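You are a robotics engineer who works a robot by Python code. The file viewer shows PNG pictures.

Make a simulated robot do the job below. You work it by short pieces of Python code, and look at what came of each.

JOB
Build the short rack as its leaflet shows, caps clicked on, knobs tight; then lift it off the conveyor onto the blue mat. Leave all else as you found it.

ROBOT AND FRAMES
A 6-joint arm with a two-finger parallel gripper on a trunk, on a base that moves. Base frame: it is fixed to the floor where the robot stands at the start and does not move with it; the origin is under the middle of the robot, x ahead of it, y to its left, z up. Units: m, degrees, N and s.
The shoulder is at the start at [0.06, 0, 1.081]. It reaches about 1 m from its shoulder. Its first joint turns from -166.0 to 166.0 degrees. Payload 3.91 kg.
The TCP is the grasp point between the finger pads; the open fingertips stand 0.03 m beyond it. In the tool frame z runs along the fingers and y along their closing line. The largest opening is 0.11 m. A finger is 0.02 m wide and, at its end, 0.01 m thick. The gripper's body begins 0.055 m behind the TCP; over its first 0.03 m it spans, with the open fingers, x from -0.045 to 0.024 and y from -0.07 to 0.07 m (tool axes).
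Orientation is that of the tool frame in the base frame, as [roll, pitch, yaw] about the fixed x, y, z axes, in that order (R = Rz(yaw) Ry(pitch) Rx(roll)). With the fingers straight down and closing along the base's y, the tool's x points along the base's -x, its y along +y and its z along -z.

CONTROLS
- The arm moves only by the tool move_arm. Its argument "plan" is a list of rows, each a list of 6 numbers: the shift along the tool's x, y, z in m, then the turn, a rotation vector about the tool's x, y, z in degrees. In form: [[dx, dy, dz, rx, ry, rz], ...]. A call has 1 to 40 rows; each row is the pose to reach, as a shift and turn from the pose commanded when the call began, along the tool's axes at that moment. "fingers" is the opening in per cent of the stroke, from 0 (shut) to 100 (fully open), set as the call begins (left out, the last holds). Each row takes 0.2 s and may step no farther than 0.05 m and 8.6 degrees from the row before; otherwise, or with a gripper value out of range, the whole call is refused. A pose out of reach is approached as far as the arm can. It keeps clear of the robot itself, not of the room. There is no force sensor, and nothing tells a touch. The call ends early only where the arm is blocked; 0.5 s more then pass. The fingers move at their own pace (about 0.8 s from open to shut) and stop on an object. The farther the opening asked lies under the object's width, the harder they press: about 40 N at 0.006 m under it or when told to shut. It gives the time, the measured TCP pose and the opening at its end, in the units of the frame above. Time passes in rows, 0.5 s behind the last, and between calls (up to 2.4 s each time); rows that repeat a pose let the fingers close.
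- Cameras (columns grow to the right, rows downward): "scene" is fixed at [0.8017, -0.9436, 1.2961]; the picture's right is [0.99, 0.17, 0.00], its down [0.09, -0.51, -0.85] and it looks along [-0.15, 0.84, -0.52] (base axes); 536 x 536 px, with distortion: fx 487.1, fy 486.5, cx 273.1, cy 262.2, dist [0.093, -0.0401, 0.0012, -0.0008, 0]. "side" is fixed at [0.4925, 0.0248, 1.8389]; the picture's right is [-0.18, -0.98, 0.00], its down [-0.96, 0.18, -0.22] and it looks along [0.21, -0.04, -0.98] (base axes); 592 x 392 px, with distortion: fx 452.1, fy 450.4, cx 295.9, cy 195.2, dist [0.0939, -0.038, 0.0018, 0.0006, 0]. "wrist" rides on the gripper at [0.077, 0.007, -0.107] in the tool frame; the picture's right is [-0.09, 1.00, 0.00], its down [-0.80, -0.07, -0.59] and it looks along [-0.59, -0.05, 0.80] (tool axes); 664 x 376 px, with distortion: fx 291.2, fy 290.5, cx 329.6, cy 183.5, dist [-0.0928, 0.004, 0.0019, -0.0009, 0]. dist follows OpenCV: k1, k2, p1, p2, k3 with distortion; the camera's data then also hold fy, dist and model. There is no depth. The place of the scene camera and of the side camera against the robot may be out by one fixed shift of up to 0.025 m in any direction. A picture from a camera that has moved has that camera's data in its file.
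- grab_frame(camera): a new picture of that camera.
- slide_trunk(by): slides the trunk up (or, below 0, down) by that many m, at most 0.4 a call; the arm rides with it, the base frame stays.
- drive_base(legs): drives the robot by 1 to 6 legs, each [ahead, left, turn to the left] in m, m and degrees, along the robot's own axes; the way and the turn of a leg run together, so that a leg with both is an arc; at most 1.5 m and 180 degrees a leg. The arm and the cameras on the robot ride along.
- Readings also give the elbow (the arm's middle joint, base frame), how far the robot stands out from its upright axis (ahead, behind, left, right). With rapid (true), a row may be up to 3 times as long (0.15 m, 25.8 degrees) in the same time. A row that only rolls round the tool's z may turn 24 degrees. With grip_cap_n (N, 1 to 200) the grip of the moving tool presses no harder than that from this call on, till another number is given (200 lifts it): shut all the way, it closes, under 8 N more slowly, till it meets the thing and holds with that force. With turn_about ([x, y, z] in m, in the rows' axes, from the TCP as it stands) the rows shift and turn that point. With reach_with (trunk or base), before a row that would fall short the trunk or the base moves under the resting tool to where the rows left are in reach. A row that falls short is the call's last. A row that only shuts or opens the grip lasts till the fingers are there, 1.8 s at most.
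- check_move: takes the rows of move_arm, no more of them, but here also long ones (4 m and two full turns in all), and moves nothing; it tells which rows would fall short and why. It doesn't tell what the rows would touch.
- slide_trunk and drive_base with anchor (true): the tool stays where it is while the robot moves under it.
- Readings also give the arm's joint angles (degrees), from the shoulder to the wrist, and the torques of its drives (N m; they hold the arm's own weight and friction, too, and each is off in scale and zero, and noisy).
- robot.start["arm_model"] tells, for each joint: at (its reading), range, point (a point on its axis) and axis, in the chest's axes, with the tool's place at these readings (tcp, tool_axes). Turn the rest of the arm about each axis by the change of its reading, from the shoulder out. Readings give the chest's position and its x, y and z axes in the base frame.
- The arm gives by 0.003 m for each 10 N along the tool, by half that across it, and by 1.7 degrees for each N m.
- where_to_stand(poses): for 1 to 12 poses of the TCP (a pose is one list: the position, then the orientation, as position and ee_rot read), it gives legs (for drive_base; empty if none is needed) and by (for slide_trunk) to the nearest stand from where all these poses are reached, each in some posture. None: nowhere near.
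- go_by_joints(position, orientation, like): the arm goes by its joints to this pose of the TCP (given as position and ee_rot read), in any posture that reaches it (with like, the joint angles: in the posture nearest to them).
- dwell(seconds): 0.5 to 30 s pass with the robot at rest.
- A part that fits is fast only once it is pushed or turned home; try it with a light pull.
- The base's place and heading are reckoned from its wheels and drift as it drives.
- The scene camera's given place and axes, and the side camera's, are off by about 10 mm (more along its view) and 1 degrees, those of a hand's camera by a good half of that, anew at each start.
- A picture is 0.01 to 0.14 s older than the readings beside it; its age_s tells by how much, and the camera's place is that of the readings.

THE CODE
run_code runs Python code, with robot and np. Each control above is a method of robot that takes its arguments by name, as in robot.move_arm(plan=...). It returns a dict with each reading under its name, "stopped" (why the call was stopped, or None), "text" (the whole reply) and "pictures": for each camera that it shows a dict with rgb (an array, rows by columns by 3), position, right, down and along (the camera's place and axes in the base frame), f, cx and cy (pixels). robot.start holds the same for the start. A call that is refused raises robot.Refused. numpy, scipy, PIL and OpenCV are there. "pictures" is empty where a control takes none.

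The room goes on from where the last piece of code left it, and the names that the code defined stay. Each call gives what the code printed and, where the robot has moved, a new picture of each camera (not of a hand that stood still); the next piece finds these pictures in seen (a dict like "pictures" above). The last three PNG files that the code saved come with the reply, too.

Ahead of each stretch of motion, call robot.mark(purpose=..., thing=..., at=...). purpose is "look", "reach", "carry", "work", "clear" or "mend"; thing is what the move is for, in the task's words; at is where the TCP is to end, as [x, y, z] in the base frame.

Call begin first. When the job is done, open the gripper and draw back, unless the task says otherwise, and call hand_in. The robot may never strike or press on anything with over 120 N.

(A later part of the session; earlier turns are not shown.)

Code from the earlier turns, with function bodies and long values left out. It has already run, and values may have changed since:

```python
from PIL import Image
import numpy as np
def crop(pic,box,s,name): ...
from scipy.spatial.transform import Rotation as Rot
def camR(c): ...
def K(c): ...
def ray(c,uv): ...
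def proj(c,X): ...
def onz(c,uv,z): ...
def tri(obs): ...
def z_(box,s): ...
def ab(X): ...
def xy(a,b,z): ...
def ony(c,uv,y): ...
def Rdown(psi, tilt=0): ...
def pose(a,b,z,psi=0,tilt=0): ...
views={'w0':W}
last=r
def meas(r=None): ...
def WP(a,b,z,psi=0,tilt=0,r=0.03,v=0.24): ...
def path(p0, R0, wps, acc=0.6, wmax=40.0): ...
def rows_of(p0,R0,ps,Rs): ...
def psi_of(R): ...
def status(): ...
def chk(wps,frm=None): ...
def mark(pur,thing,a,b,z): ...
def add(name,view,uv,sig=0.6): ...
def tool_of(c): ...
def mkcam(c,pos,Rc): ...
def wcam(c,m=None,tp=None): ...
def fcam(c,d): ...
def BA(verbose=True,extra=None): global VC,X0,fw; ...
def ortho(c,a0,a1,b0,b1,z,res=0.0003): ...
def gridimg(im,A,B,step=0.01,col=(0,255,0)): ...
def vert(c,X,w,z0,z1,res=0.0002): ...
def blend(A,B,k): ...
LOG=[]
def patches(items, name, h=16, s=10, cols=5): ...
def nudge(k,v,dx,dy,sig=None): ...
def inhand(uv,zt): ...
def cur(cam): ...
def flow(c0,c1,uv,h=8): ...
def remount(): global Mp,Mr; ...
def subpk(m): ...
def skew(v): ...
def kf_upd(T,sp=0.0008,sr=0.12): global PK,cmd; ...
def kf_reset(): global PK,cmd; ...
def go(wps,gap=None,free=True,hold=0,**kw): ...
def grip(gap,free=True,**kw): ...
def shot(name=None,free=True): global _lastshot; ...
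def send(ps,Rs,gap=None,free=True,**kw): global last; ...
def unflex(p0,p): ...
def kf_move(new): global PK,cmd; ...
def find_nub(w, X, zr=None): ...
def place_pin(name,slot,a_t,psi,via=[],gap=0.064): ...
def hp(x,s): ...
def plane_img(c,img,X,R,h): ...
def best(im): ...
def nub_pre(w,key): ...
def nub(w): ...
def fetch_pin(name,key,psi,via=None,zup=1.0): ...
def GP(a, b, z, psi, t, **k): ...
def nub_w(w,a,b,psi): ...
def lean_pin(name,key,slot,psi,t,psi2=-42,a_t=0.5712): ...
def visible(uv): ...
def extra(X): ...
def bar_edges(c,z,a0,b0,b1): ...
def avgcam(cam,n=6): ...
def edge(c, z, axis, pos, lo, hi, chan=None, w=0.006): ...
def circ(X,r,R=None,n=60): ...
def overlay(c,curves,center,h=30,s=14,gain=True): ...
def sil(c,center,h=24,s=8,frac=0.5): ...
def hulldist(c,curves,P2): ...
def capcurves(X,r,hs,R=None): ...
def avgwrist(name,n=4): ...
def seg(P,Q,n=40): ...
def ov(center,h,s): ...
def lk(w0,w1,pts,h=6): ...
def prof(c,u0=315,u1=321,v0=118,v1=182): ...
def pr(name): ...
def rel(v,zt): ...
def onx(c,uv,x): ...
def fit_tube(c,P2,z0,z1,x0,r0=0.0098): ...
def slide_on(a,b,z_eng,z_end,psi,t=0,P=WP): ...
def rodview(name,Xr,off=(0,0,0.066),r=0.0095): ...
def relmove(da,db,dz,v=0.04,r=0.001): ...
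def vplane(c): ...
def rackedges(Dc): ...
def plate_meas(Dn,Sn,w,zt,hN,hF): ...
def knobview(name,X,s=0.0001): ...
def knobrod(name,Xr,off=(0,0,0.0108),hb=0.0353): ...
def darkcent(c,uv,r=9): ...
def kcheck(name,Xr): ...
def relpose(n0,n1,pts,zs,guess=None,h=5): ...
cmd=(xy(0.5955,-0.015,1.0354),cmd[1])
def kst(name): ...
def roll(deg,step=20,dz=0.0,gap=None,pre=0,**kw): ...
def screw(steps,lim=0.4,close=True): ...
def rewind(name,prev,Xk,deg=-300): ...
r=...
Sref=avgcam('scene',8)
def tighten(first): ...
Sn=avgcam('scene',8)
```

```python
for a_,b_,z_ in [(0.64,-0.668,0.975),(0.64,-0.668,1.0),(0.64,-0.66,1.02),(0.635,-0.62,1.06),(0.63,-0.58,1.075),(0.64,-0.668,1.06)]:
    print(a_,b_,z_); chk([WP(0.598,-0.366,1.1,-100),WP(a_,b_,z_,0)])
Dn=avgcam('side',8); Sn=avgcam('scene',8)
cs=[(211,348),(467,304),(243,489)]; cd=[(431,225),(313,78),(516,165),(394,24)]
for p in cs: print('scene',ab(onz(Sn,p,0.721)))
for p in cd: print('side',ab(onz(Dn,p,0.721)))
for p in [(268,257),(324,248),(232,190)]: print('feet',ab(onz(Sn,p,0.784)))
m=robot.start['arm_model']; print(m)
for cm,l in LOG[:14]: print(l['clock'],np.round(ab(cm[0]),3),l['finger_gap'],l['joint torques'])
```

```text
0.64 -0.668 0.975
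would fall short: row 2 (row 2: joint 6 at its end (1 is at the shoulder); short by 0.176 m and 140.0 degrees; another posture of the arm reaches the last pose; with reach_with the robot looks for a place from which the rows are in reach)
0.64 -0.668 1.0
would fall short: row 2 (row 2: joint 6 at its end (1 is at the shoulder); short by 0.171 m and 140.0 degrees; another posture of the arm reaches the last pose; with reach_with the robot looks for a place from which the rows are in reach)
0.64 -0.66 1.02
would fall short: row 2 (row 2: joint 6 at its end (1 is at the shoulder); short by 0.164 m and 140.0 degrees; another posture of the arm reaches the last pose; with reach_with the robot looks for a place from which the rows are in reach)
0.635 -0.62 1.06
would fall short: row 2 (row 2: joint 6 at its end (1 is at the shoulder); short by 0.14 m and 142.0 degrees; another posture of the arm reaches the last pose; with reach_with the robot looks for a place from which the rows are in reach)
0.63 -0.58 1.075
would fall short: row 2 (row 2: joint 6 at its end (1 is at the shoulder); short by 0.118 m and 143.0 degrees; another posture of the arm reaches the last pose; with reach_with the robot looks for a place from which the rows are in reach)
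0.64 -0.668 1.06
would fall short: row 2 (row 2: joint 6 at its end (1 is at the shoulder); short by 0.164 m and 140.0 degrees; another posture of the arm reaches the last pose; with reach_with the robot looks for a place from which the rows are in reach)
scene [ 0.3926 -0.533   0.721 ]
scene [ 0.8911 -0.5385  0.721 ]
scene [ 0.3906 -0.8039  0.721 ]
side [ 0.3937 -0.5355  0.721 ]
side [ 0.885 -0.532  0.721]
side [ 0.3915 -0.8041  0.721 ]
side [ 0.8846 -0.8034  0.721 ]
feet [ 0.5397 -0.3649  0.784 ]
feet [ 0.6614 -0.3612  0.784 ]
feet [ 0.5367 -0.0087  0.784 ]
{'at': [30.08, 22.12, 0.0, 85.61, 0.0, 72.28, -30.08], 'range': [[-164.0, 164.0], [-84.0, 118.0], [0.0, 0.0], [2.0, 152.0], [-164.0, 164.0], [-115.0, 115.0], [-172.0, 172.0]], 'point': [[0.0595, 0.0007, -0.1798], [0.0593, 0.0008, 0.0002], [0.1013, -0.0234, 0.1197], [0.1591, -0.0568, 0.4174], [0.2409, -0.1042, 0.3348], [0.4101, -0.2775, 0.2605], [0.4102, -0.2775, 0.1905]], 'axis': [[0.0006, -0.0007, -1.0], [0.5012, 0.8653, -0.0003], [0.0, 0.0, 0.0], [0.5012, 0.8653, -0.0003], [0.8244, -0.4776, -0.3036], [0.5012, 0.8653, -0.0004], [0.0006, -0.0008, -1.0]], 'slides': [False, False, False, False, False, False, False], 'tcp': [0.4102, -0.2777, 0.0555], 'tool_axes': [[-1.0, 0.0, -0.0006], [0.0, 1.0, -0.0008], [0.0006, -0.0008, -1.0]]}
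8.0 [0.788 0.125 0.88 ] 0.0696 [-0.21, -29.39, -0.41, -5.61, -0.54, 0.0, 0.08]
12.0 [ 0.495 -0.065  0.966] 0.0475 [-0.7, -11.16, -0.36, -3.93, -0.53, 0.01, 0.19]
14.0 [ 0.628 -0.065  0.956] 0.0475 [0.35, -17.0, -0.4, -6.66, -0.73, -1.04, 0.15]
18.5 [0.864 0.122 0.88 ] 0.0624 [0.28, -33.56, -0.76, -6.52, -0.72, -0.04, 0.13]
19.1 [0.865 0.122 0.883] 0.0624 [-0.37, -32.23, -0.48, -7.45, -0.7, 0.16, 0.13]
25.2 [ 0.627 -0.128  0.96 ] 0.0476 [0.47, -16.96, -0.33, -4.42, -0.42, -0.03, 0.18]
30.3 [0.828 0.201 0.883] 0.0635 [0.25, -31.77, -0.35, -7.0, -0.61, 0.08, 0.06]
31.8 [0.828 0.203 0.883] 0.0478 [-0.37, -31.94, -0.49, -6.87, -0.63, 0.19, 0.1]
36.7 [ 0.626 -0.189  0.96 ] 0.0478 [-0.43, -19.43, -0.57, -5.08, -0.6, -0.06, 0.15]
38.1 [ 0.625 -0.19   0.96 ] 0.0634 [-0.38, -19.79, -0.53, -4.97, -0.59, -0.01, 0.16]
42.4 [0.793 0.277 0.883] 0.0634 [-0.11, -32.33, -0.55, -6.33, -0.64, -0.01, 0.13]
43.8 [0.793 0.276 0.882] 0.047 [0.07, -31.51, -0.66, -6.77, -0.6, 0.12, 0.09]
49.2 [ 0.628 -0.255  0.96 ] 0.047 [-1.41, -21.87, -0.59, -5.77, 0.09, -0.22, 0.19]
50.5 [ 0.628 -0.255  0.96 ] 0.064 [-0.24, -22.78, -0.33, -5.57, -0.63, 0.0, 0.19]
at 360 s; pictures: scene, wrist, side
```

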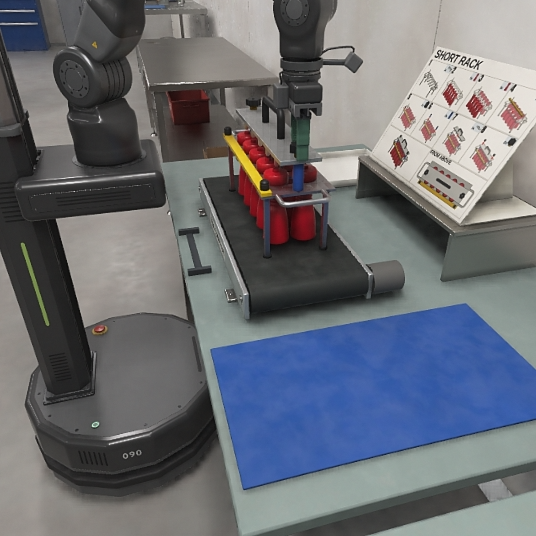

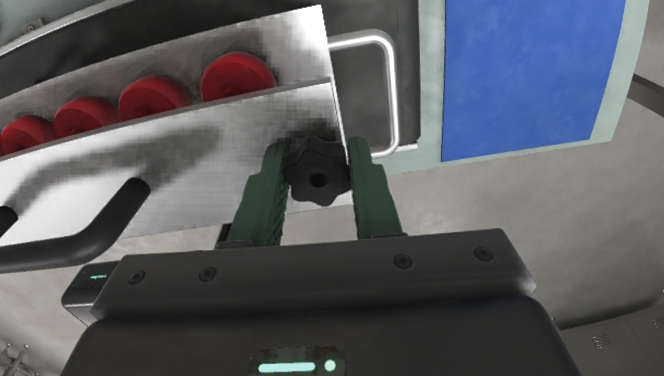

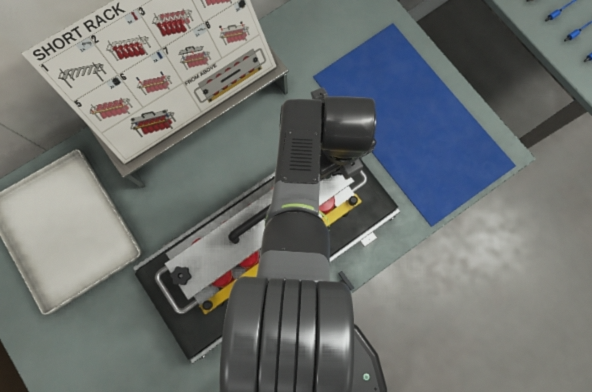

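```python
for a_,b_,z_ in [(0.64,-0.668,0.975),(0.64,-0.668,1.0),(0.64,-0.66,1.02),(0.635,-0.62,1.06),(0.63,-0.58,1.075),(0.64,-0.668,1.06),(0.65,-0.68,0.975),(0.66,-0.70,0.975)]:
    print(a_,b_,z_,end=' '); chk([WP(0.598,-0.366,1.1,-100),WP(a_,b_,z_,-90)])
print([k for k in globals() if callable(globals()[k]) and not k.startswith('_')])
```

```text
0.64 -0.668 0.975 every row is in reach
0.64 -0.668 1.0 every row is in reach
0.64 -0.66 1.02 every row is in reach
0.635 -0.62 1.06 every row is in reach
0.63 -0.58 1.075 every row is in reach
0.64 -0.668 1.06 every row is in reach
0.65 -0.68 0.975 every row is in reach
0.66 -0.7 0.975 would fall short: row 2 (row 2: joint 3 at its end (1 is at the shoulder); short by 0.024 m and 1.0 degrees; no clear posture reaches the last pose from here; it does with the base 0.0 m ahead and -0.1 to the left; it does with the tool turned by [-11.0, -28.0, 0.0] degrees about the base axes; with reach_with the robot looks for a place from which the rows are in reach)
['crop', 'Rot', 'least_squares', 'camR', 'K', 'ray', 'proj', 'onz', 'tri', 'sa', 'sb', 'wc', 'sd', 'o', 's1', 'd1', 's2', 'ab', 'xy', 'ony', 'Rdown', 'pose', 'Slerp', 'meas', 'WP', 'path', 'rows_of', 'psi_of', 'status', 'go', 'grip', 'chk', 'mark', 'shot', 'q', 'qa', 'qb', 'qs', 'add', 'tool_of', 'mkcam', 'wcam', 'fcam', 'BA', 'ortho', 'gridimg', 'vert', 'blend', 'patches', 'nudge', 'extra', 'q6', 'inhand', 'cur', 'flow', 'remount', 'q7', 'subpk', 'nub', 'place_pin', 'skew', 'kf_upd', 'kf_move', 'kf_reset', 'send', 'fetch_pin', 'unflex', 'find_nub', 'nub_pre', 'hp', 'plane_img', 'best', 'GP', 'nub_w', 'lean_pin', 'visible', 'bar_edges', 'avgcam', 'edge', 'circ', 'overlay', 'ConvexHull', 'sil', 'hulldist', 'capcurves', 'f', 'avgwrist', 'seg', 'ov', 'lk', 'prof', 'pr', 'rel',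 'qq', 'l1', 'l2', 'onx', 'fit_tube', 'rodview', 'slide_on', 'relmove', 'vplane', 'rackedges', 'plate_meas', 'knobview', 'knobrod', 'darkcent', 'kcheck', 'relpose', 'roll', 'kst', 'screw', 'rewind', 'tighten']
at 360 s; pictures: scene, wrist, side
```

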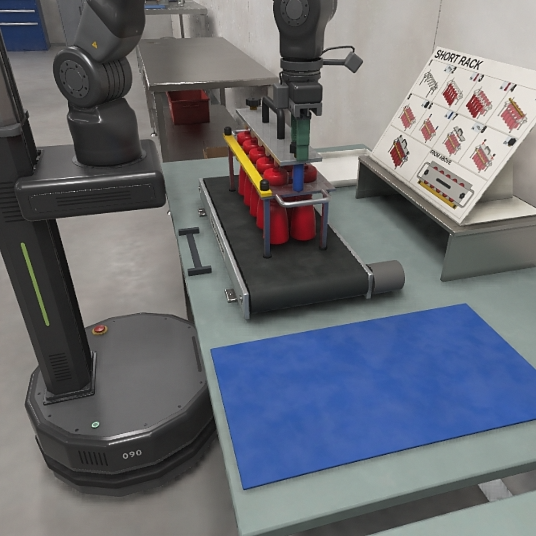

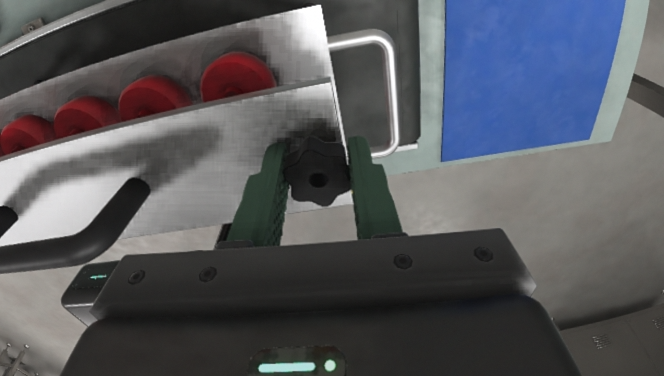

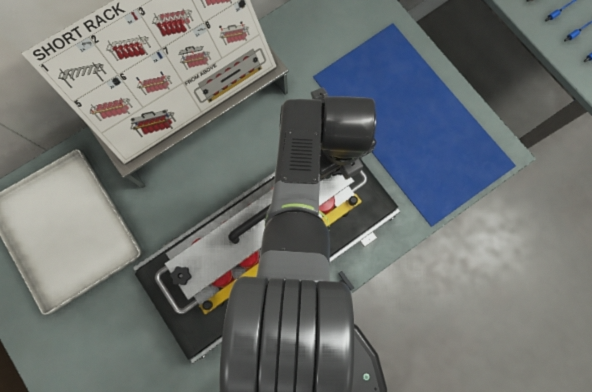

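```python
mark('clear','second star knob',0.598,-0.36,1.07)
grip(0.047,free=False)
kf_reset()
mark('reach','rack',0.5972,-0.1905,1.035)
p0=psi_of(cmd[1])
go([WP(0.598,-0.366,1.075,p0,r=0.02,v=0.14),WP(0.5975,-0.27,1.10,-115,r=0.04),WP(0.5972,-0.1905,1.10,-90,r=0.025),WP(0.5972,-0.1905,1.05,-90,v=0.1)])
shot(); w=avgwrist('h1'); c=wcam(w,tp=cmd)
t=overlay(c,[np.vstack([seg(xy(0.5972+s*0.0075,-0.2405,1.0395),xy(0.5972+s*0.0075,-0.1405,1.0395)) for s in(-1,1)]),np.vstack([circ(xy(0.5972,-0.1905+s*0.06,0.9885),0.0075) for s in (-1,1)])],np.array([320.,140.]),140,3); Image.fromarray(t).save('a.png')
Sn=avgcam('scene',8); crop(Sn,(225,70,345,200),7,'b.png'); print(ab(cmd[0]),psi_of(cmd[1]))
```

```text
t 360.3 abz [ 0.598  -0.3647  1.0225] psi 173.2 lean(a,b) [0.  0.1] gap 0.0471 J [39.3, 36.4, 0.0, 84.6, 0.2, 58.9, 147.8] stop None | err mm [0.4 2.5 0. ] deg [0.05 0.09 0.27] trunk 1.081
   tq [0.21, -22.76, -0.73, -7.79, -0.78, 0.1, 0.14]
t 364.3 abz [ 0.5988 -0.1919  1.0498] psi -90.1 lean(a,b) [ 0.1 -0. ] gap 0.0471 J [19.7, 22.5, 0.0, 101.3, 0.0, 56.1, 70.6] stop None | err mm [ 1.6 -1.4 -0.2] deg [-0.  -0.1 -0.1] trunk 1.0814
   tq [0.13, -17.12, -0.49, -7.33, -0.68, 0.02, 0.11]
[ 0.5979 -0.1912  1.05  ] -90.08130441173705
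at 364 s; pictures: scene, wrist, side, a.png, b.png
```

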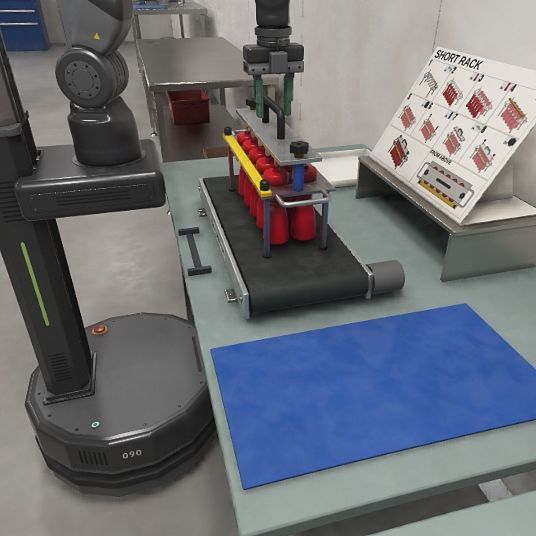

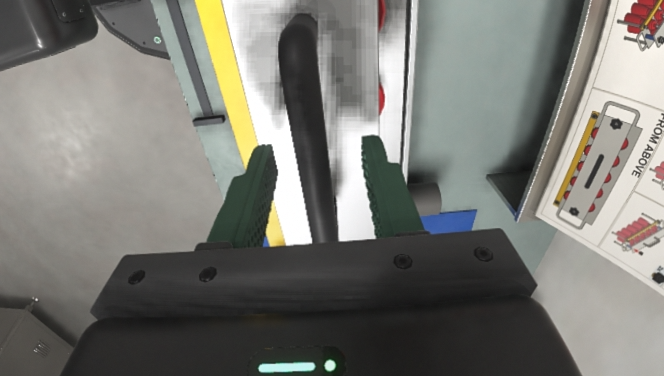

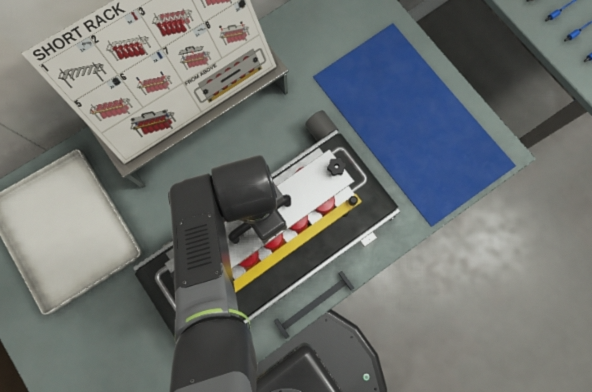

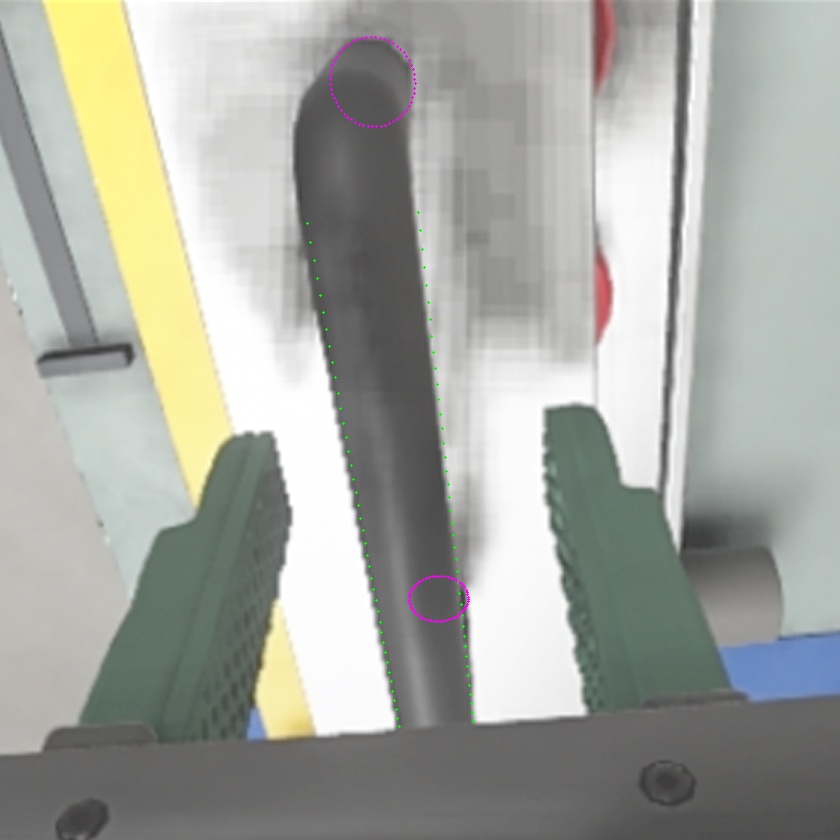

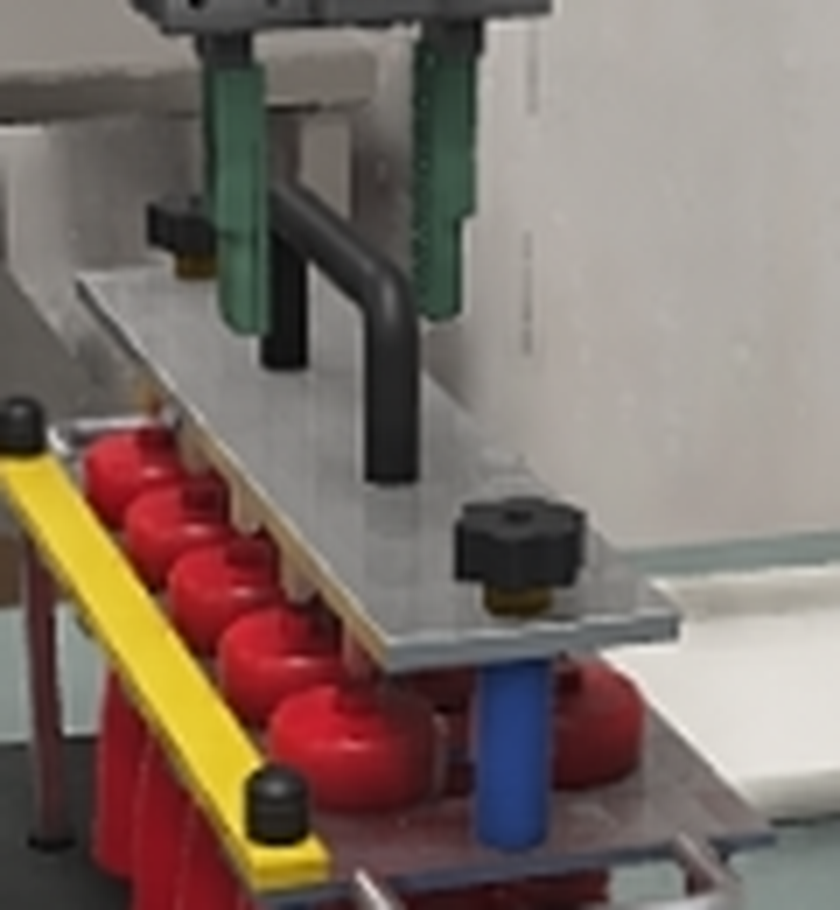

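```python
go([WP(0.5967,-0.1905,1.035,-90,v=0.05)])
grip(0.0,free=False)
wg=avgwrist('h2'); Sg=avgcam('scene',8); tq0=np.array(last['joint torques'])
mark('carry','rack',0.639,-0.648,0.975)
go([relmove(0,0,0.04,0.04)],free=False)
w=avgwrist('h3'); Sn=avgcam('scene',8)
print(np.array(last['joint torques'])-tq0)
print('in hand',lk(wg,w,[(300,30),(283,50),(383,30),(383,110),(225,20),(272,230)],h=7))
P=[(264,186),(228,131),(252,104),(299,149),(268,257),(324,248),(232,190)]
print(lk(Sg,Sn,P,h=5))
crop(Sn,(190,60,400,300),4,'b.png')
```

```text
t 365.1 abz [ 0.5966 -0.1911  1.0346] psi -90.1 lean(a,b) [ 0.1 -0. ] gap 0.0471 J [19.6, 23.8, 0.0, 102.6, 0.1, 53.5, 70.7] stop None | err mm [-0.1 -0.6 -0.4] deg [-0.  -0.1 -0.1] trunk 1.0814
   tq [0.28, -17.04, -0.49, -6.2, -0.65, -0.02, 0.11]
t 366.8 abz [ 0.5971 -0.191   1.0345] psi -90.1 lean(a,b) [0.1 0.1] gap 0.0154 J [19.6, 23.8, 0.0, 102.5, 0.1, 53.6, 70.6] stop None | err mm [ 0.4 -0.3 -0.4] deg [ 0.1  -0.07 -0.07] trunk 1.0814
   tq [0.91, -15.27, -0.53, -6.12, -0.59, 0.28, 0.16]
t 368.6 abz [ 0.5977 -0.1918  1.0757] psi -90.2 lean(a,b) [-0.1  0.2] gap 0.0157 J [19.7, 19.7, 0.0, 99.8, 0.1, 60.5, 70.6] stop None | err mm [ 1.  -1.1  0.8] deg [ 0.2   0.13 -0.17] trunk 1.0787
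   tq [0.12, -31.64, -0.6, -16.57, -2.46, 0.0, 0.17]
[ -0.79 -16.37  -0.07 -10.45  -1.87  -0.28   0.01]
in hand [[ 3.42 -3.13]
 [ 3.63 -3.75]
 [-2.49 -2.84]
 [-2.74 -4.56]
 [ 4.47 -7.44]
 [ 0.61  0.18]]
[[ -1.53 -16.44]
 [ -0.56 -13.09]
 [ -0.1  -13.77]
 [ -0.13 -18.2 ]
 [  1.39  -6.51]
 [ -0.65 -11.69]
 [  1.72  -5.12]]
at 369 s; pictures: scene, wrist, side, b.png
```

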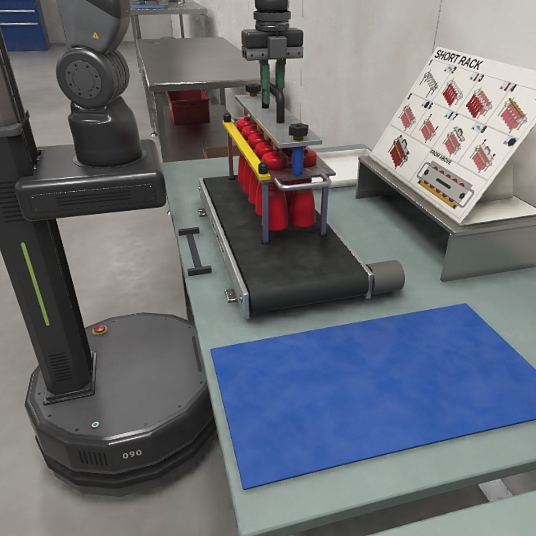

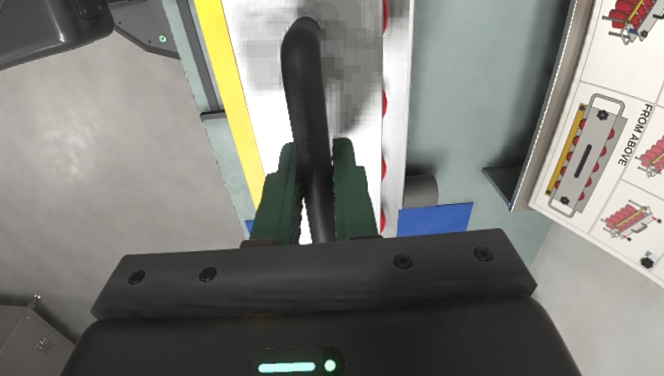

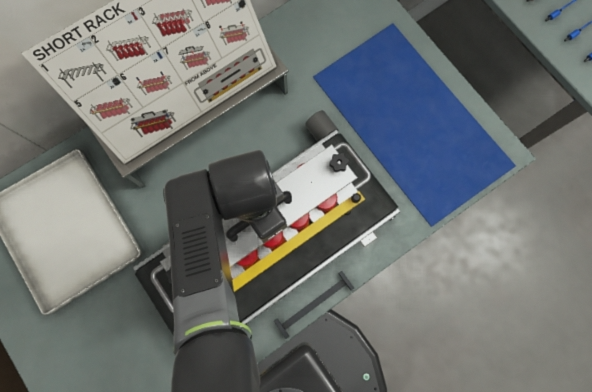

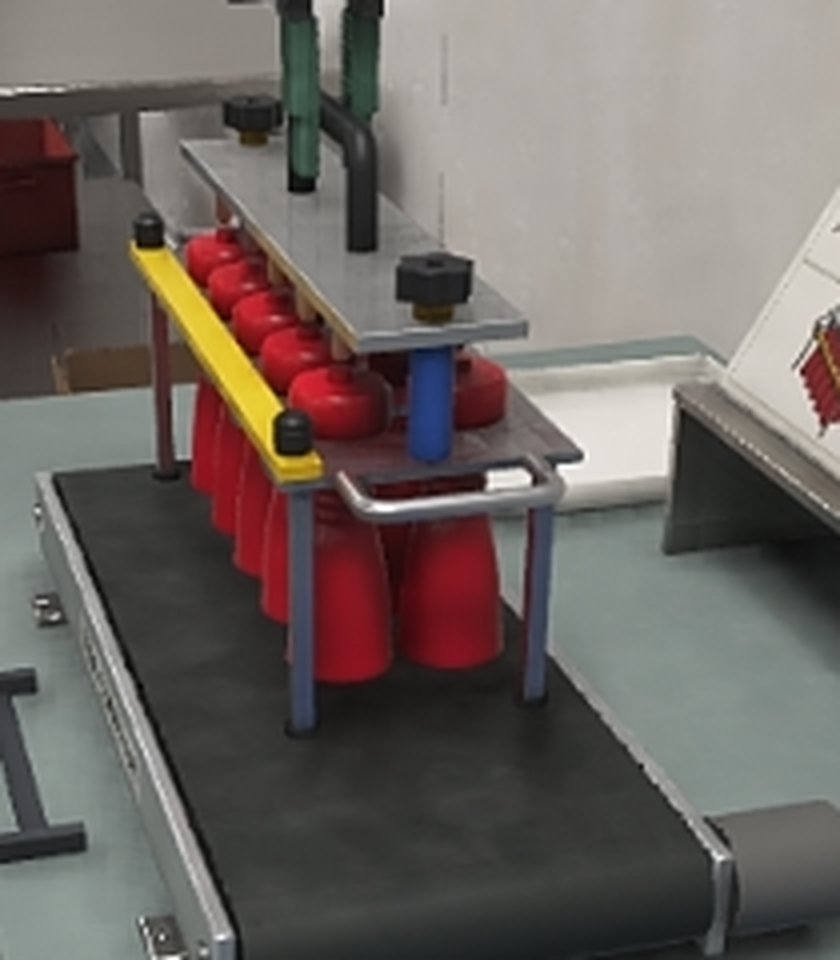

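```python
w4=avgwrist('h4'); S4=avgcam('scene',8)
Pw=[(300,22),(283,50),(383,30),(383,110),(225,20)]
print('h3->h4',lk(views['h3'],w4,Pw,h=7)); 
P2=[(263,169),(227,118),(252,90),(299,131),(265,241),(323,234)]
print(lk(Sn,S4,P2,h=5))
print(robot.grab_frame(camera='wrist')['text'][:600])
Image.fromarray(np.hstack([overlay(views[k],[],np.array([315.,125.]),125,2) for k in ('h2','h3','h4')])).save('a.png')
Image.fromarray(np.hstack([overlay(k,[],np.array([273.,y]),32,8) for k,y in ((Sg,108.),(Sn,108-16.),(S4,108-16.))])).save('b.png')
```

```text
h3->h4 [[-0.03  0.01]
 [-0.01  0.04]
 [-0.01  0.04]
 [-0.01  0.05]
 [-0.04 -0.13]]
[[ 0.01 -0.  ]
 [ 0.01 -0.  ]
 [ 0.01  0.  ]
 [ 0.02  0.  ]
 [-0.02 -0.02]
 [ 0.   -0.01]]
taken
at 369 s; pictures: a.png, b.png
```

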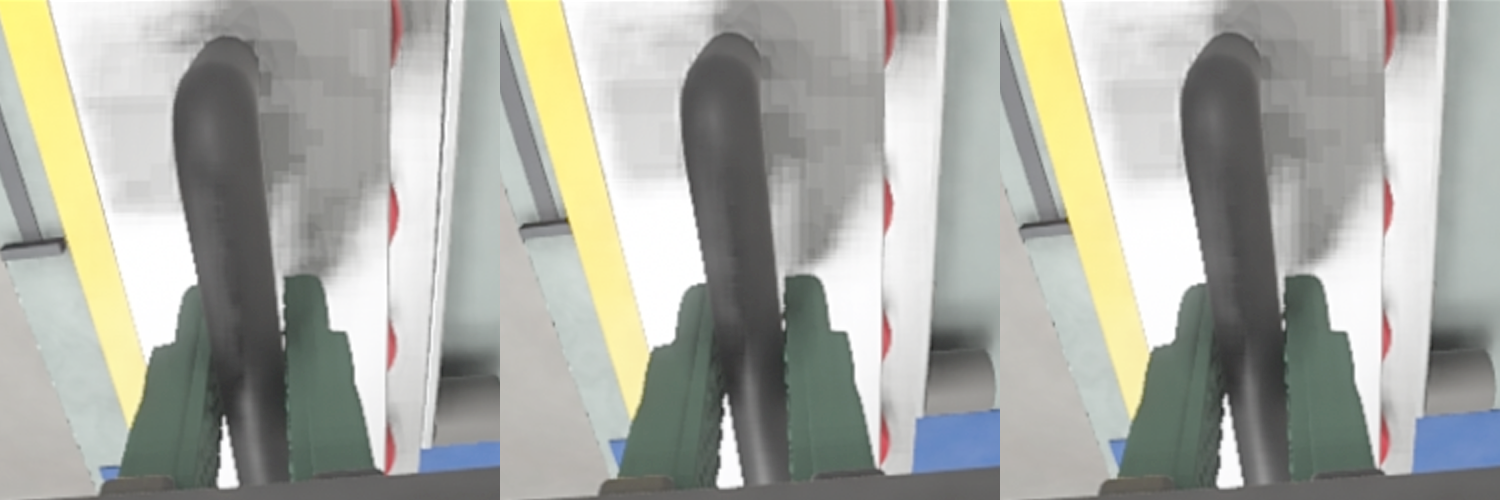

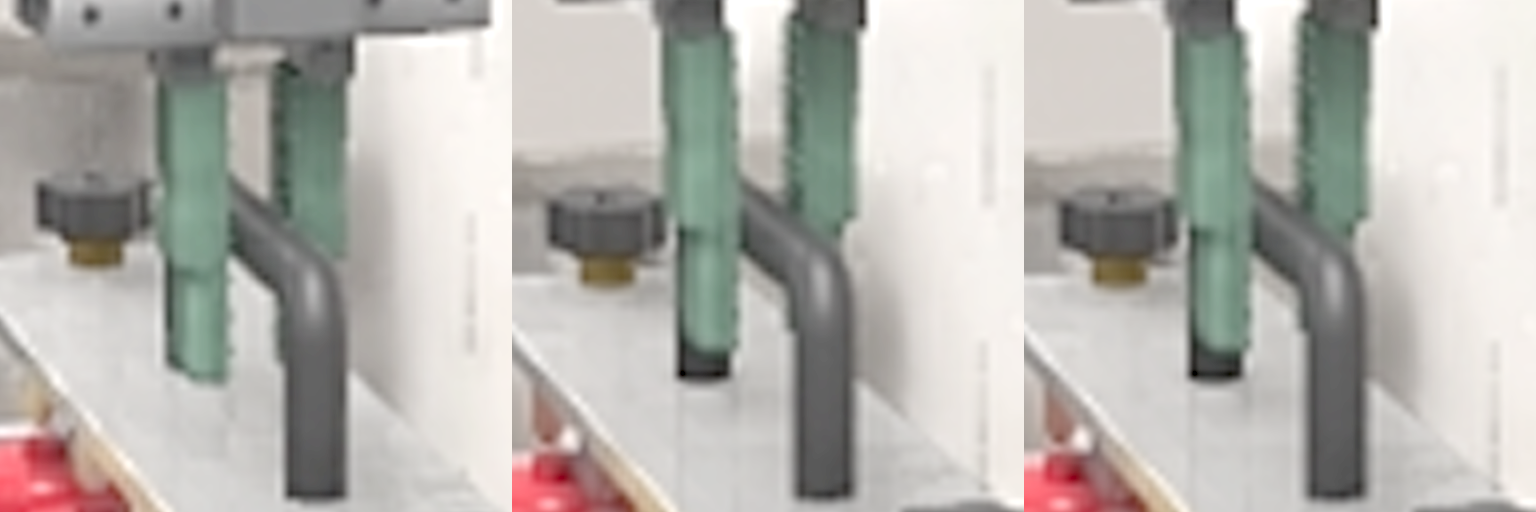

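```python
r=robot.dwell(seconds=1.0); print(r['clock'],r['finger_gap'],r['joint torques'],ab(np.array(r['position'])))
w5=avgwrist('h5'); S5=avgcam('scene',8)
print('h4->h5',lk(views['h4'],w5,Pw,h=7)); print(lk(S4,S5,P2+[(265,97),(271,45)],h=5))
```

```text
369.7 0.0157 [0.45, -30.61, -0.45, -16.62, -2.44, 0.01, 0.12] [ 0.5976 -0.1917  1.0758]
h4->h5 [[ 0.04 -0.  ]
 [ 0.09 -0.18]
 [-0.01  0.06]
 [ 0.02 -0.23]
 [ 0.97  3.97]]
[[ 0.18  0.24]
 [-0.05  0.04]
 [ 0.02  0.  ]
 [ 0.08  0.09]
 [ 0.07  0.26]
 [ 0.01  0.12]
 [ 0.12  0.15]
 [ 0.23  0.25]]
at 370 s; pictures: scene, wrist, side
```

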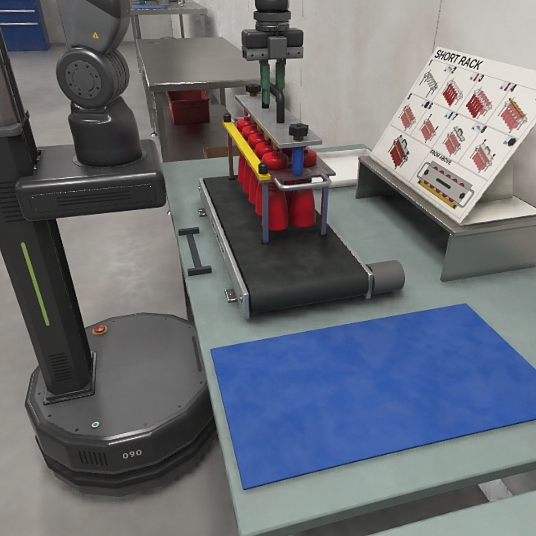

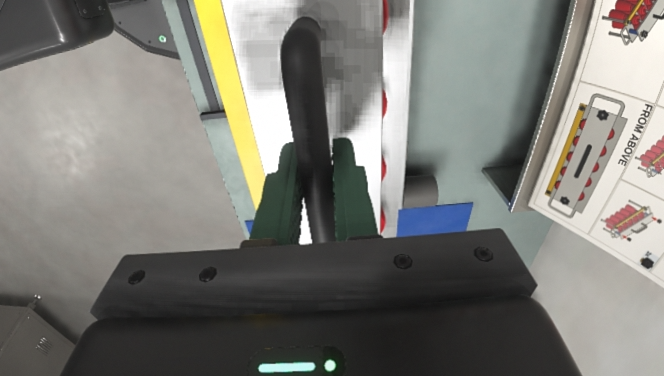

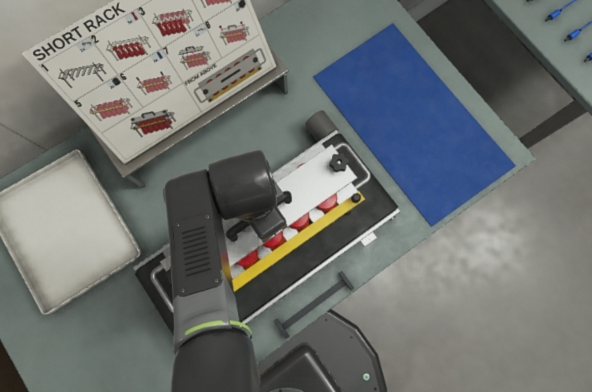

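```python
def mj(t): t=np.clip(t,0,1); return t**3*(10-15*t+6*t*t)
def smooth(fn,T):
    n=int(round(T/0.2)); P=[fn((i+1)/n) for i in range(n)]
    return send([xy(*p[:3]) for p in P],[Rot.from_euler('z',p[3],degrees=True)*cmd[1] for p in P],free=False)
s0=ab(cmd[0]).copy()
smooth(lambda t:(s0[0]+0.002*mj(t),s0[1]-0.085*mj(t),s0[2],5*mj(t)),2.8)
w6=avgwrist('h6'); print('h5->h6',lk(views['h5'],w6,Pw[:4],h=7))
Image.fromarray(np.hstack([overlay(views[k],[],np.array([315.,125.]),125,2) for k in ('h5','h6')])).save('a.png')
S6=avgcam('scene',8); crop(S6,(190,60,400,320),3.5,'b.png')
```

```text
t 373.4 abz [ 0.5983 -0.2764  1.075 ] psi -85.0 lean(a,b) [-0.1  0.2] gap 0.0157 J [30.3, 25.4, 0.0, 91.9, 0.1, 62.8, 54.9] stop None | err mm [-0.4 -0.7  0.1] deg [0.19 0.15 0.03] trunk 1.0787
   tq [-0.26, -36.35, -0.4, -17.03, -2.38, 0.03, 0.13]
h5->h6 [[  0.96  -0.4 ]
 [  0.49   0.27]
 [  0.49  11.05]
 [-44.63 302.67]]
at 373 s; pictures: scene, wrist, side, a.png, b.png
```

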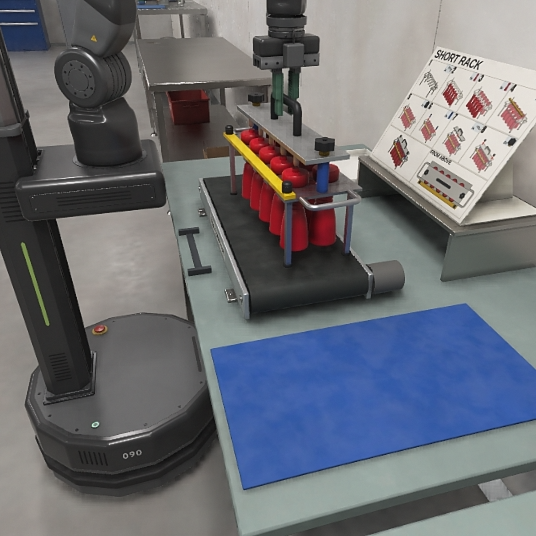

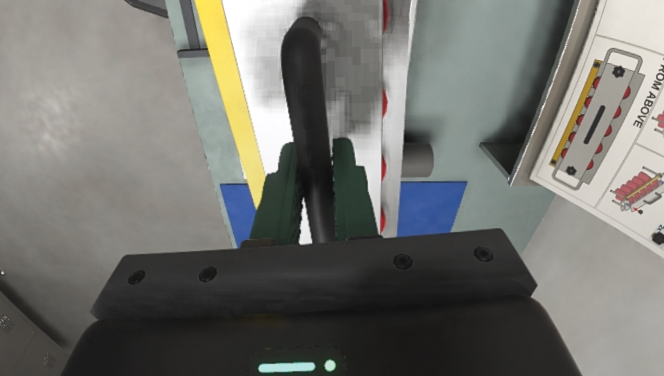

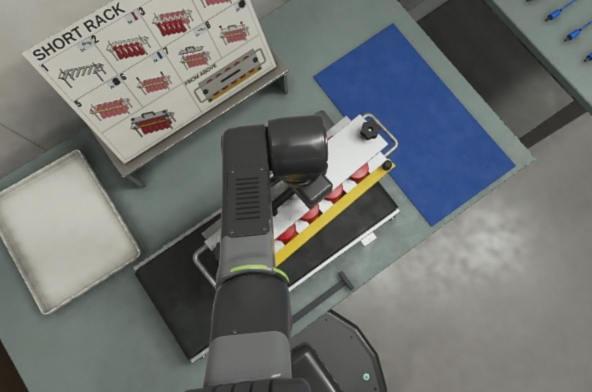

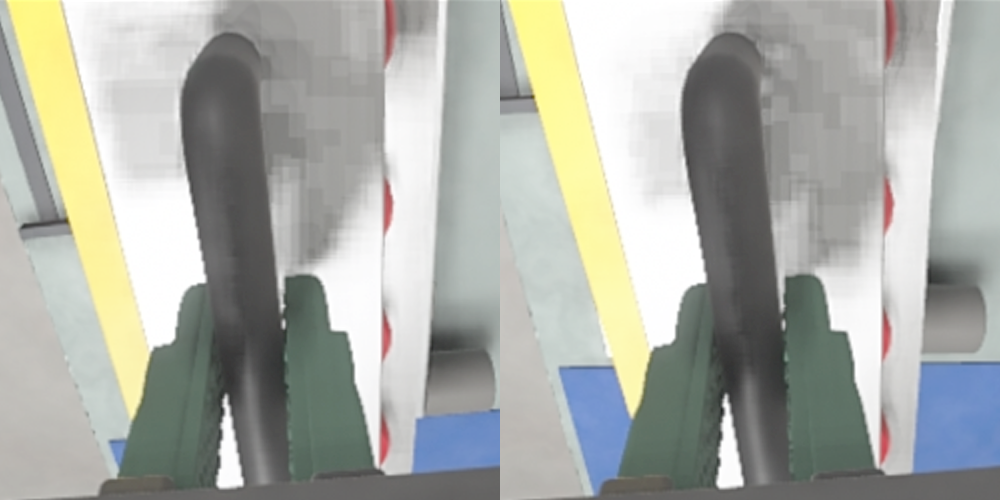

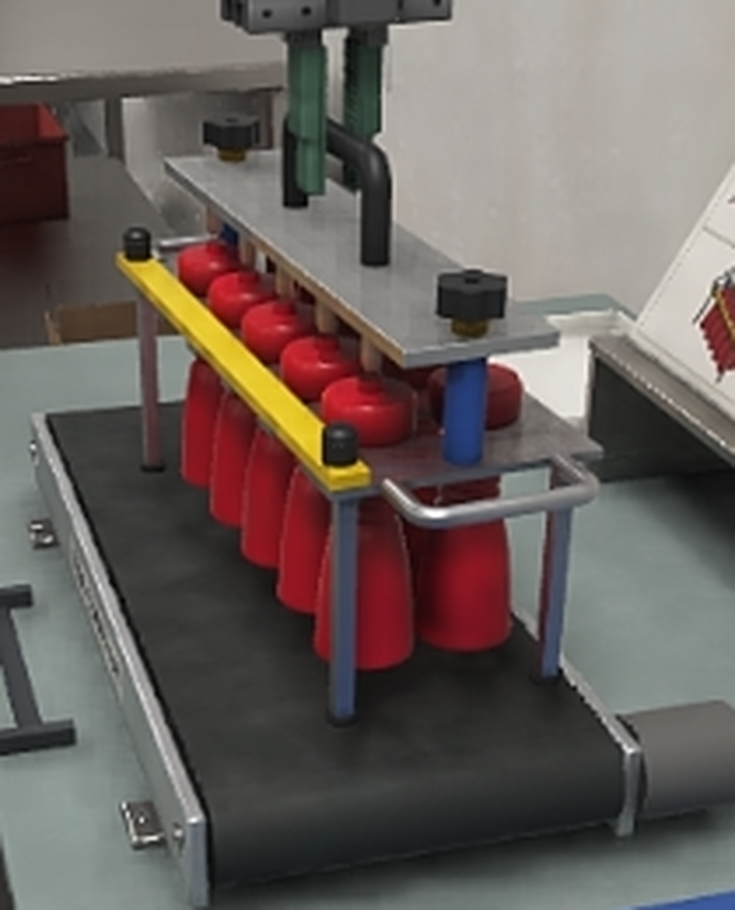

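```python
s1_=ab(cmd[0]).copy(); dpsi=-0.2-psi_of(cmd[1]); T=7.6
def fn(t):
    h=mj(t*T/5.8); v=mj((t*T-4.3)/3.3)
    return (s1_[0]+(0.639-s1_[0])*h,s1_[1]+(-0.650-s1_[1])*h,s1_[2]+(0.995-s1_[2])*v,dpsi*h)
n=int(round(T/0.2)); P=[fn((i+1)/n) for i in range(n)]
ck=robot.check_move(plan=rows_of(*cmd,[xy(*p[:3]) for p in P],[Rot.from_euler('z',p[3],degrees=True)*cmd[1] for p in P]))['text']; print(ck)
if ck.startswith('every'):
    smooth(fn,T)
    w7=avgwrist('h7')
    Image.fromarray(np.hstack([overlay(views[k],[],np.array([315.,125.]),125,2) for k in ('h6','h7')])).save('a.png')
    S7=avgcam('scene',8); crop(S7,(200,140,536,500),2.8,'b.png')
```

```text
every row is in reach
t 381.1 abz [ 0.6388 -0.6488  0.9959] psi -0.3 lean(a,b) [0.  0.2] gap 0.0 J [54.4, 71.4, 0.0, 20.5, 0.1, 88.1, -53.9] stop None | err mm [-0.2  1.2  0.9] deg [ 0.17  0.   -0.1 ] trunk 1.0805
   tq [-0.09, -38.34, -0.38, -9.12, -0.87, 0.12, 0.09]
at 381 s; pictures: scene, wrist, side, a.png, b.png
```

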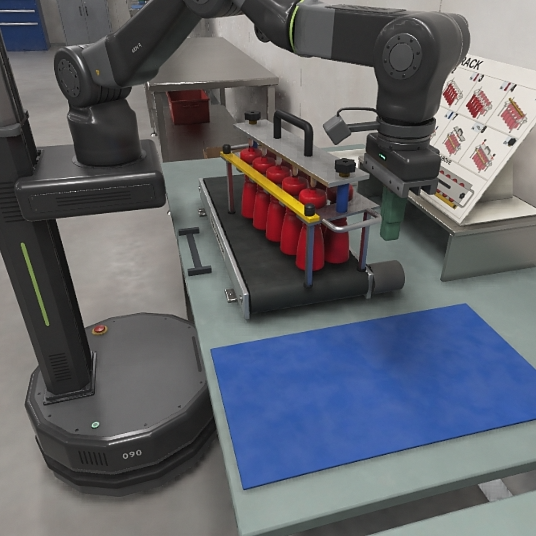

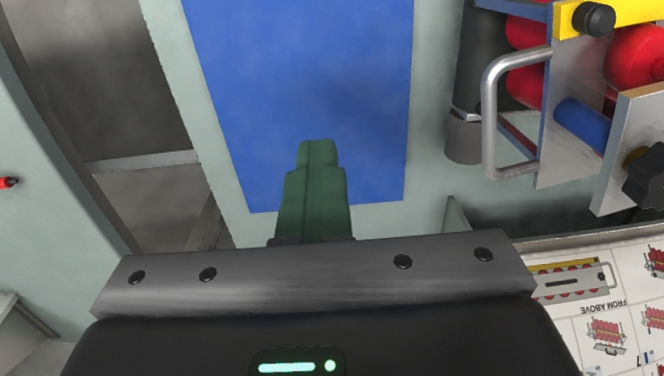

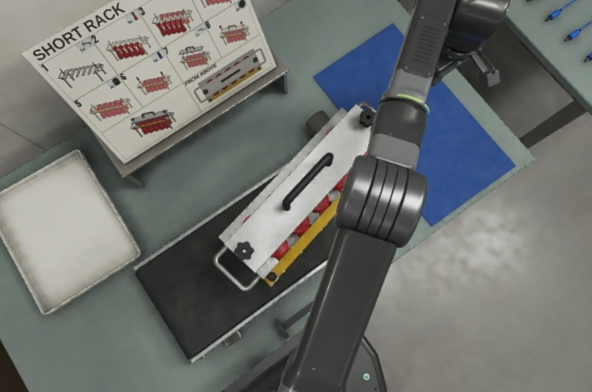

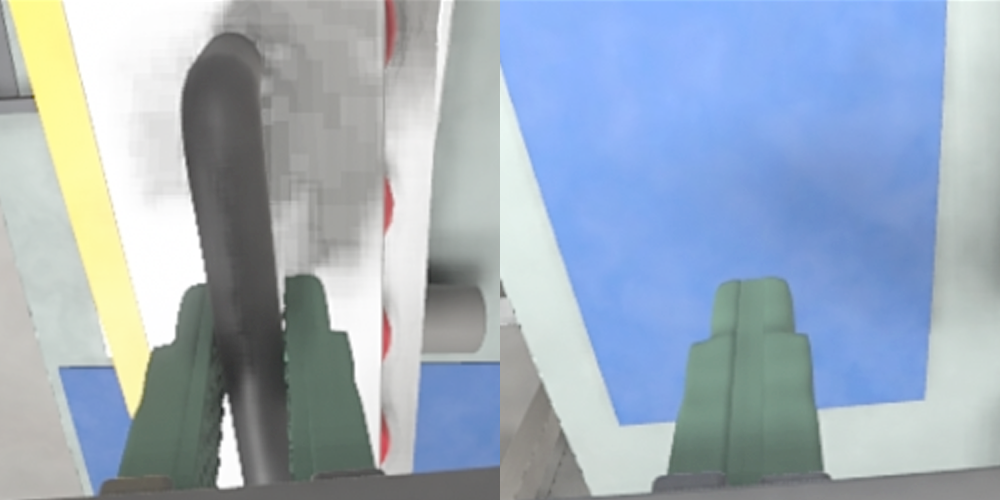

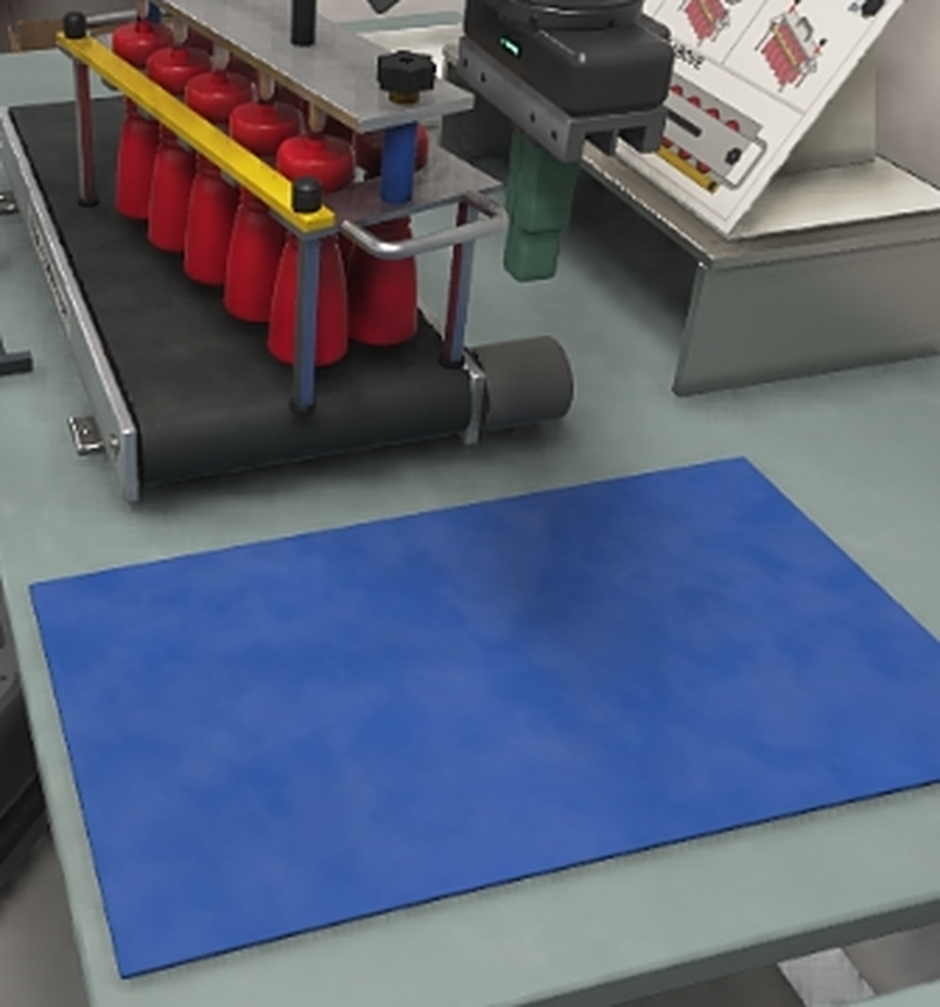

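```python
S7=avgcam('scene',12); D7=avgcam('side',12); w7=avgwrist('h7',8); kf_upd(meas())
crop(S7,(210,100,400,300),5,'a.png'); crop(D7,(200,90,390,300),5,'b.png'); crop(w7,(440,0,664,250),4,'c.png')
```

```text
at 381 s; pictures: a.png, b.png, c.png
```

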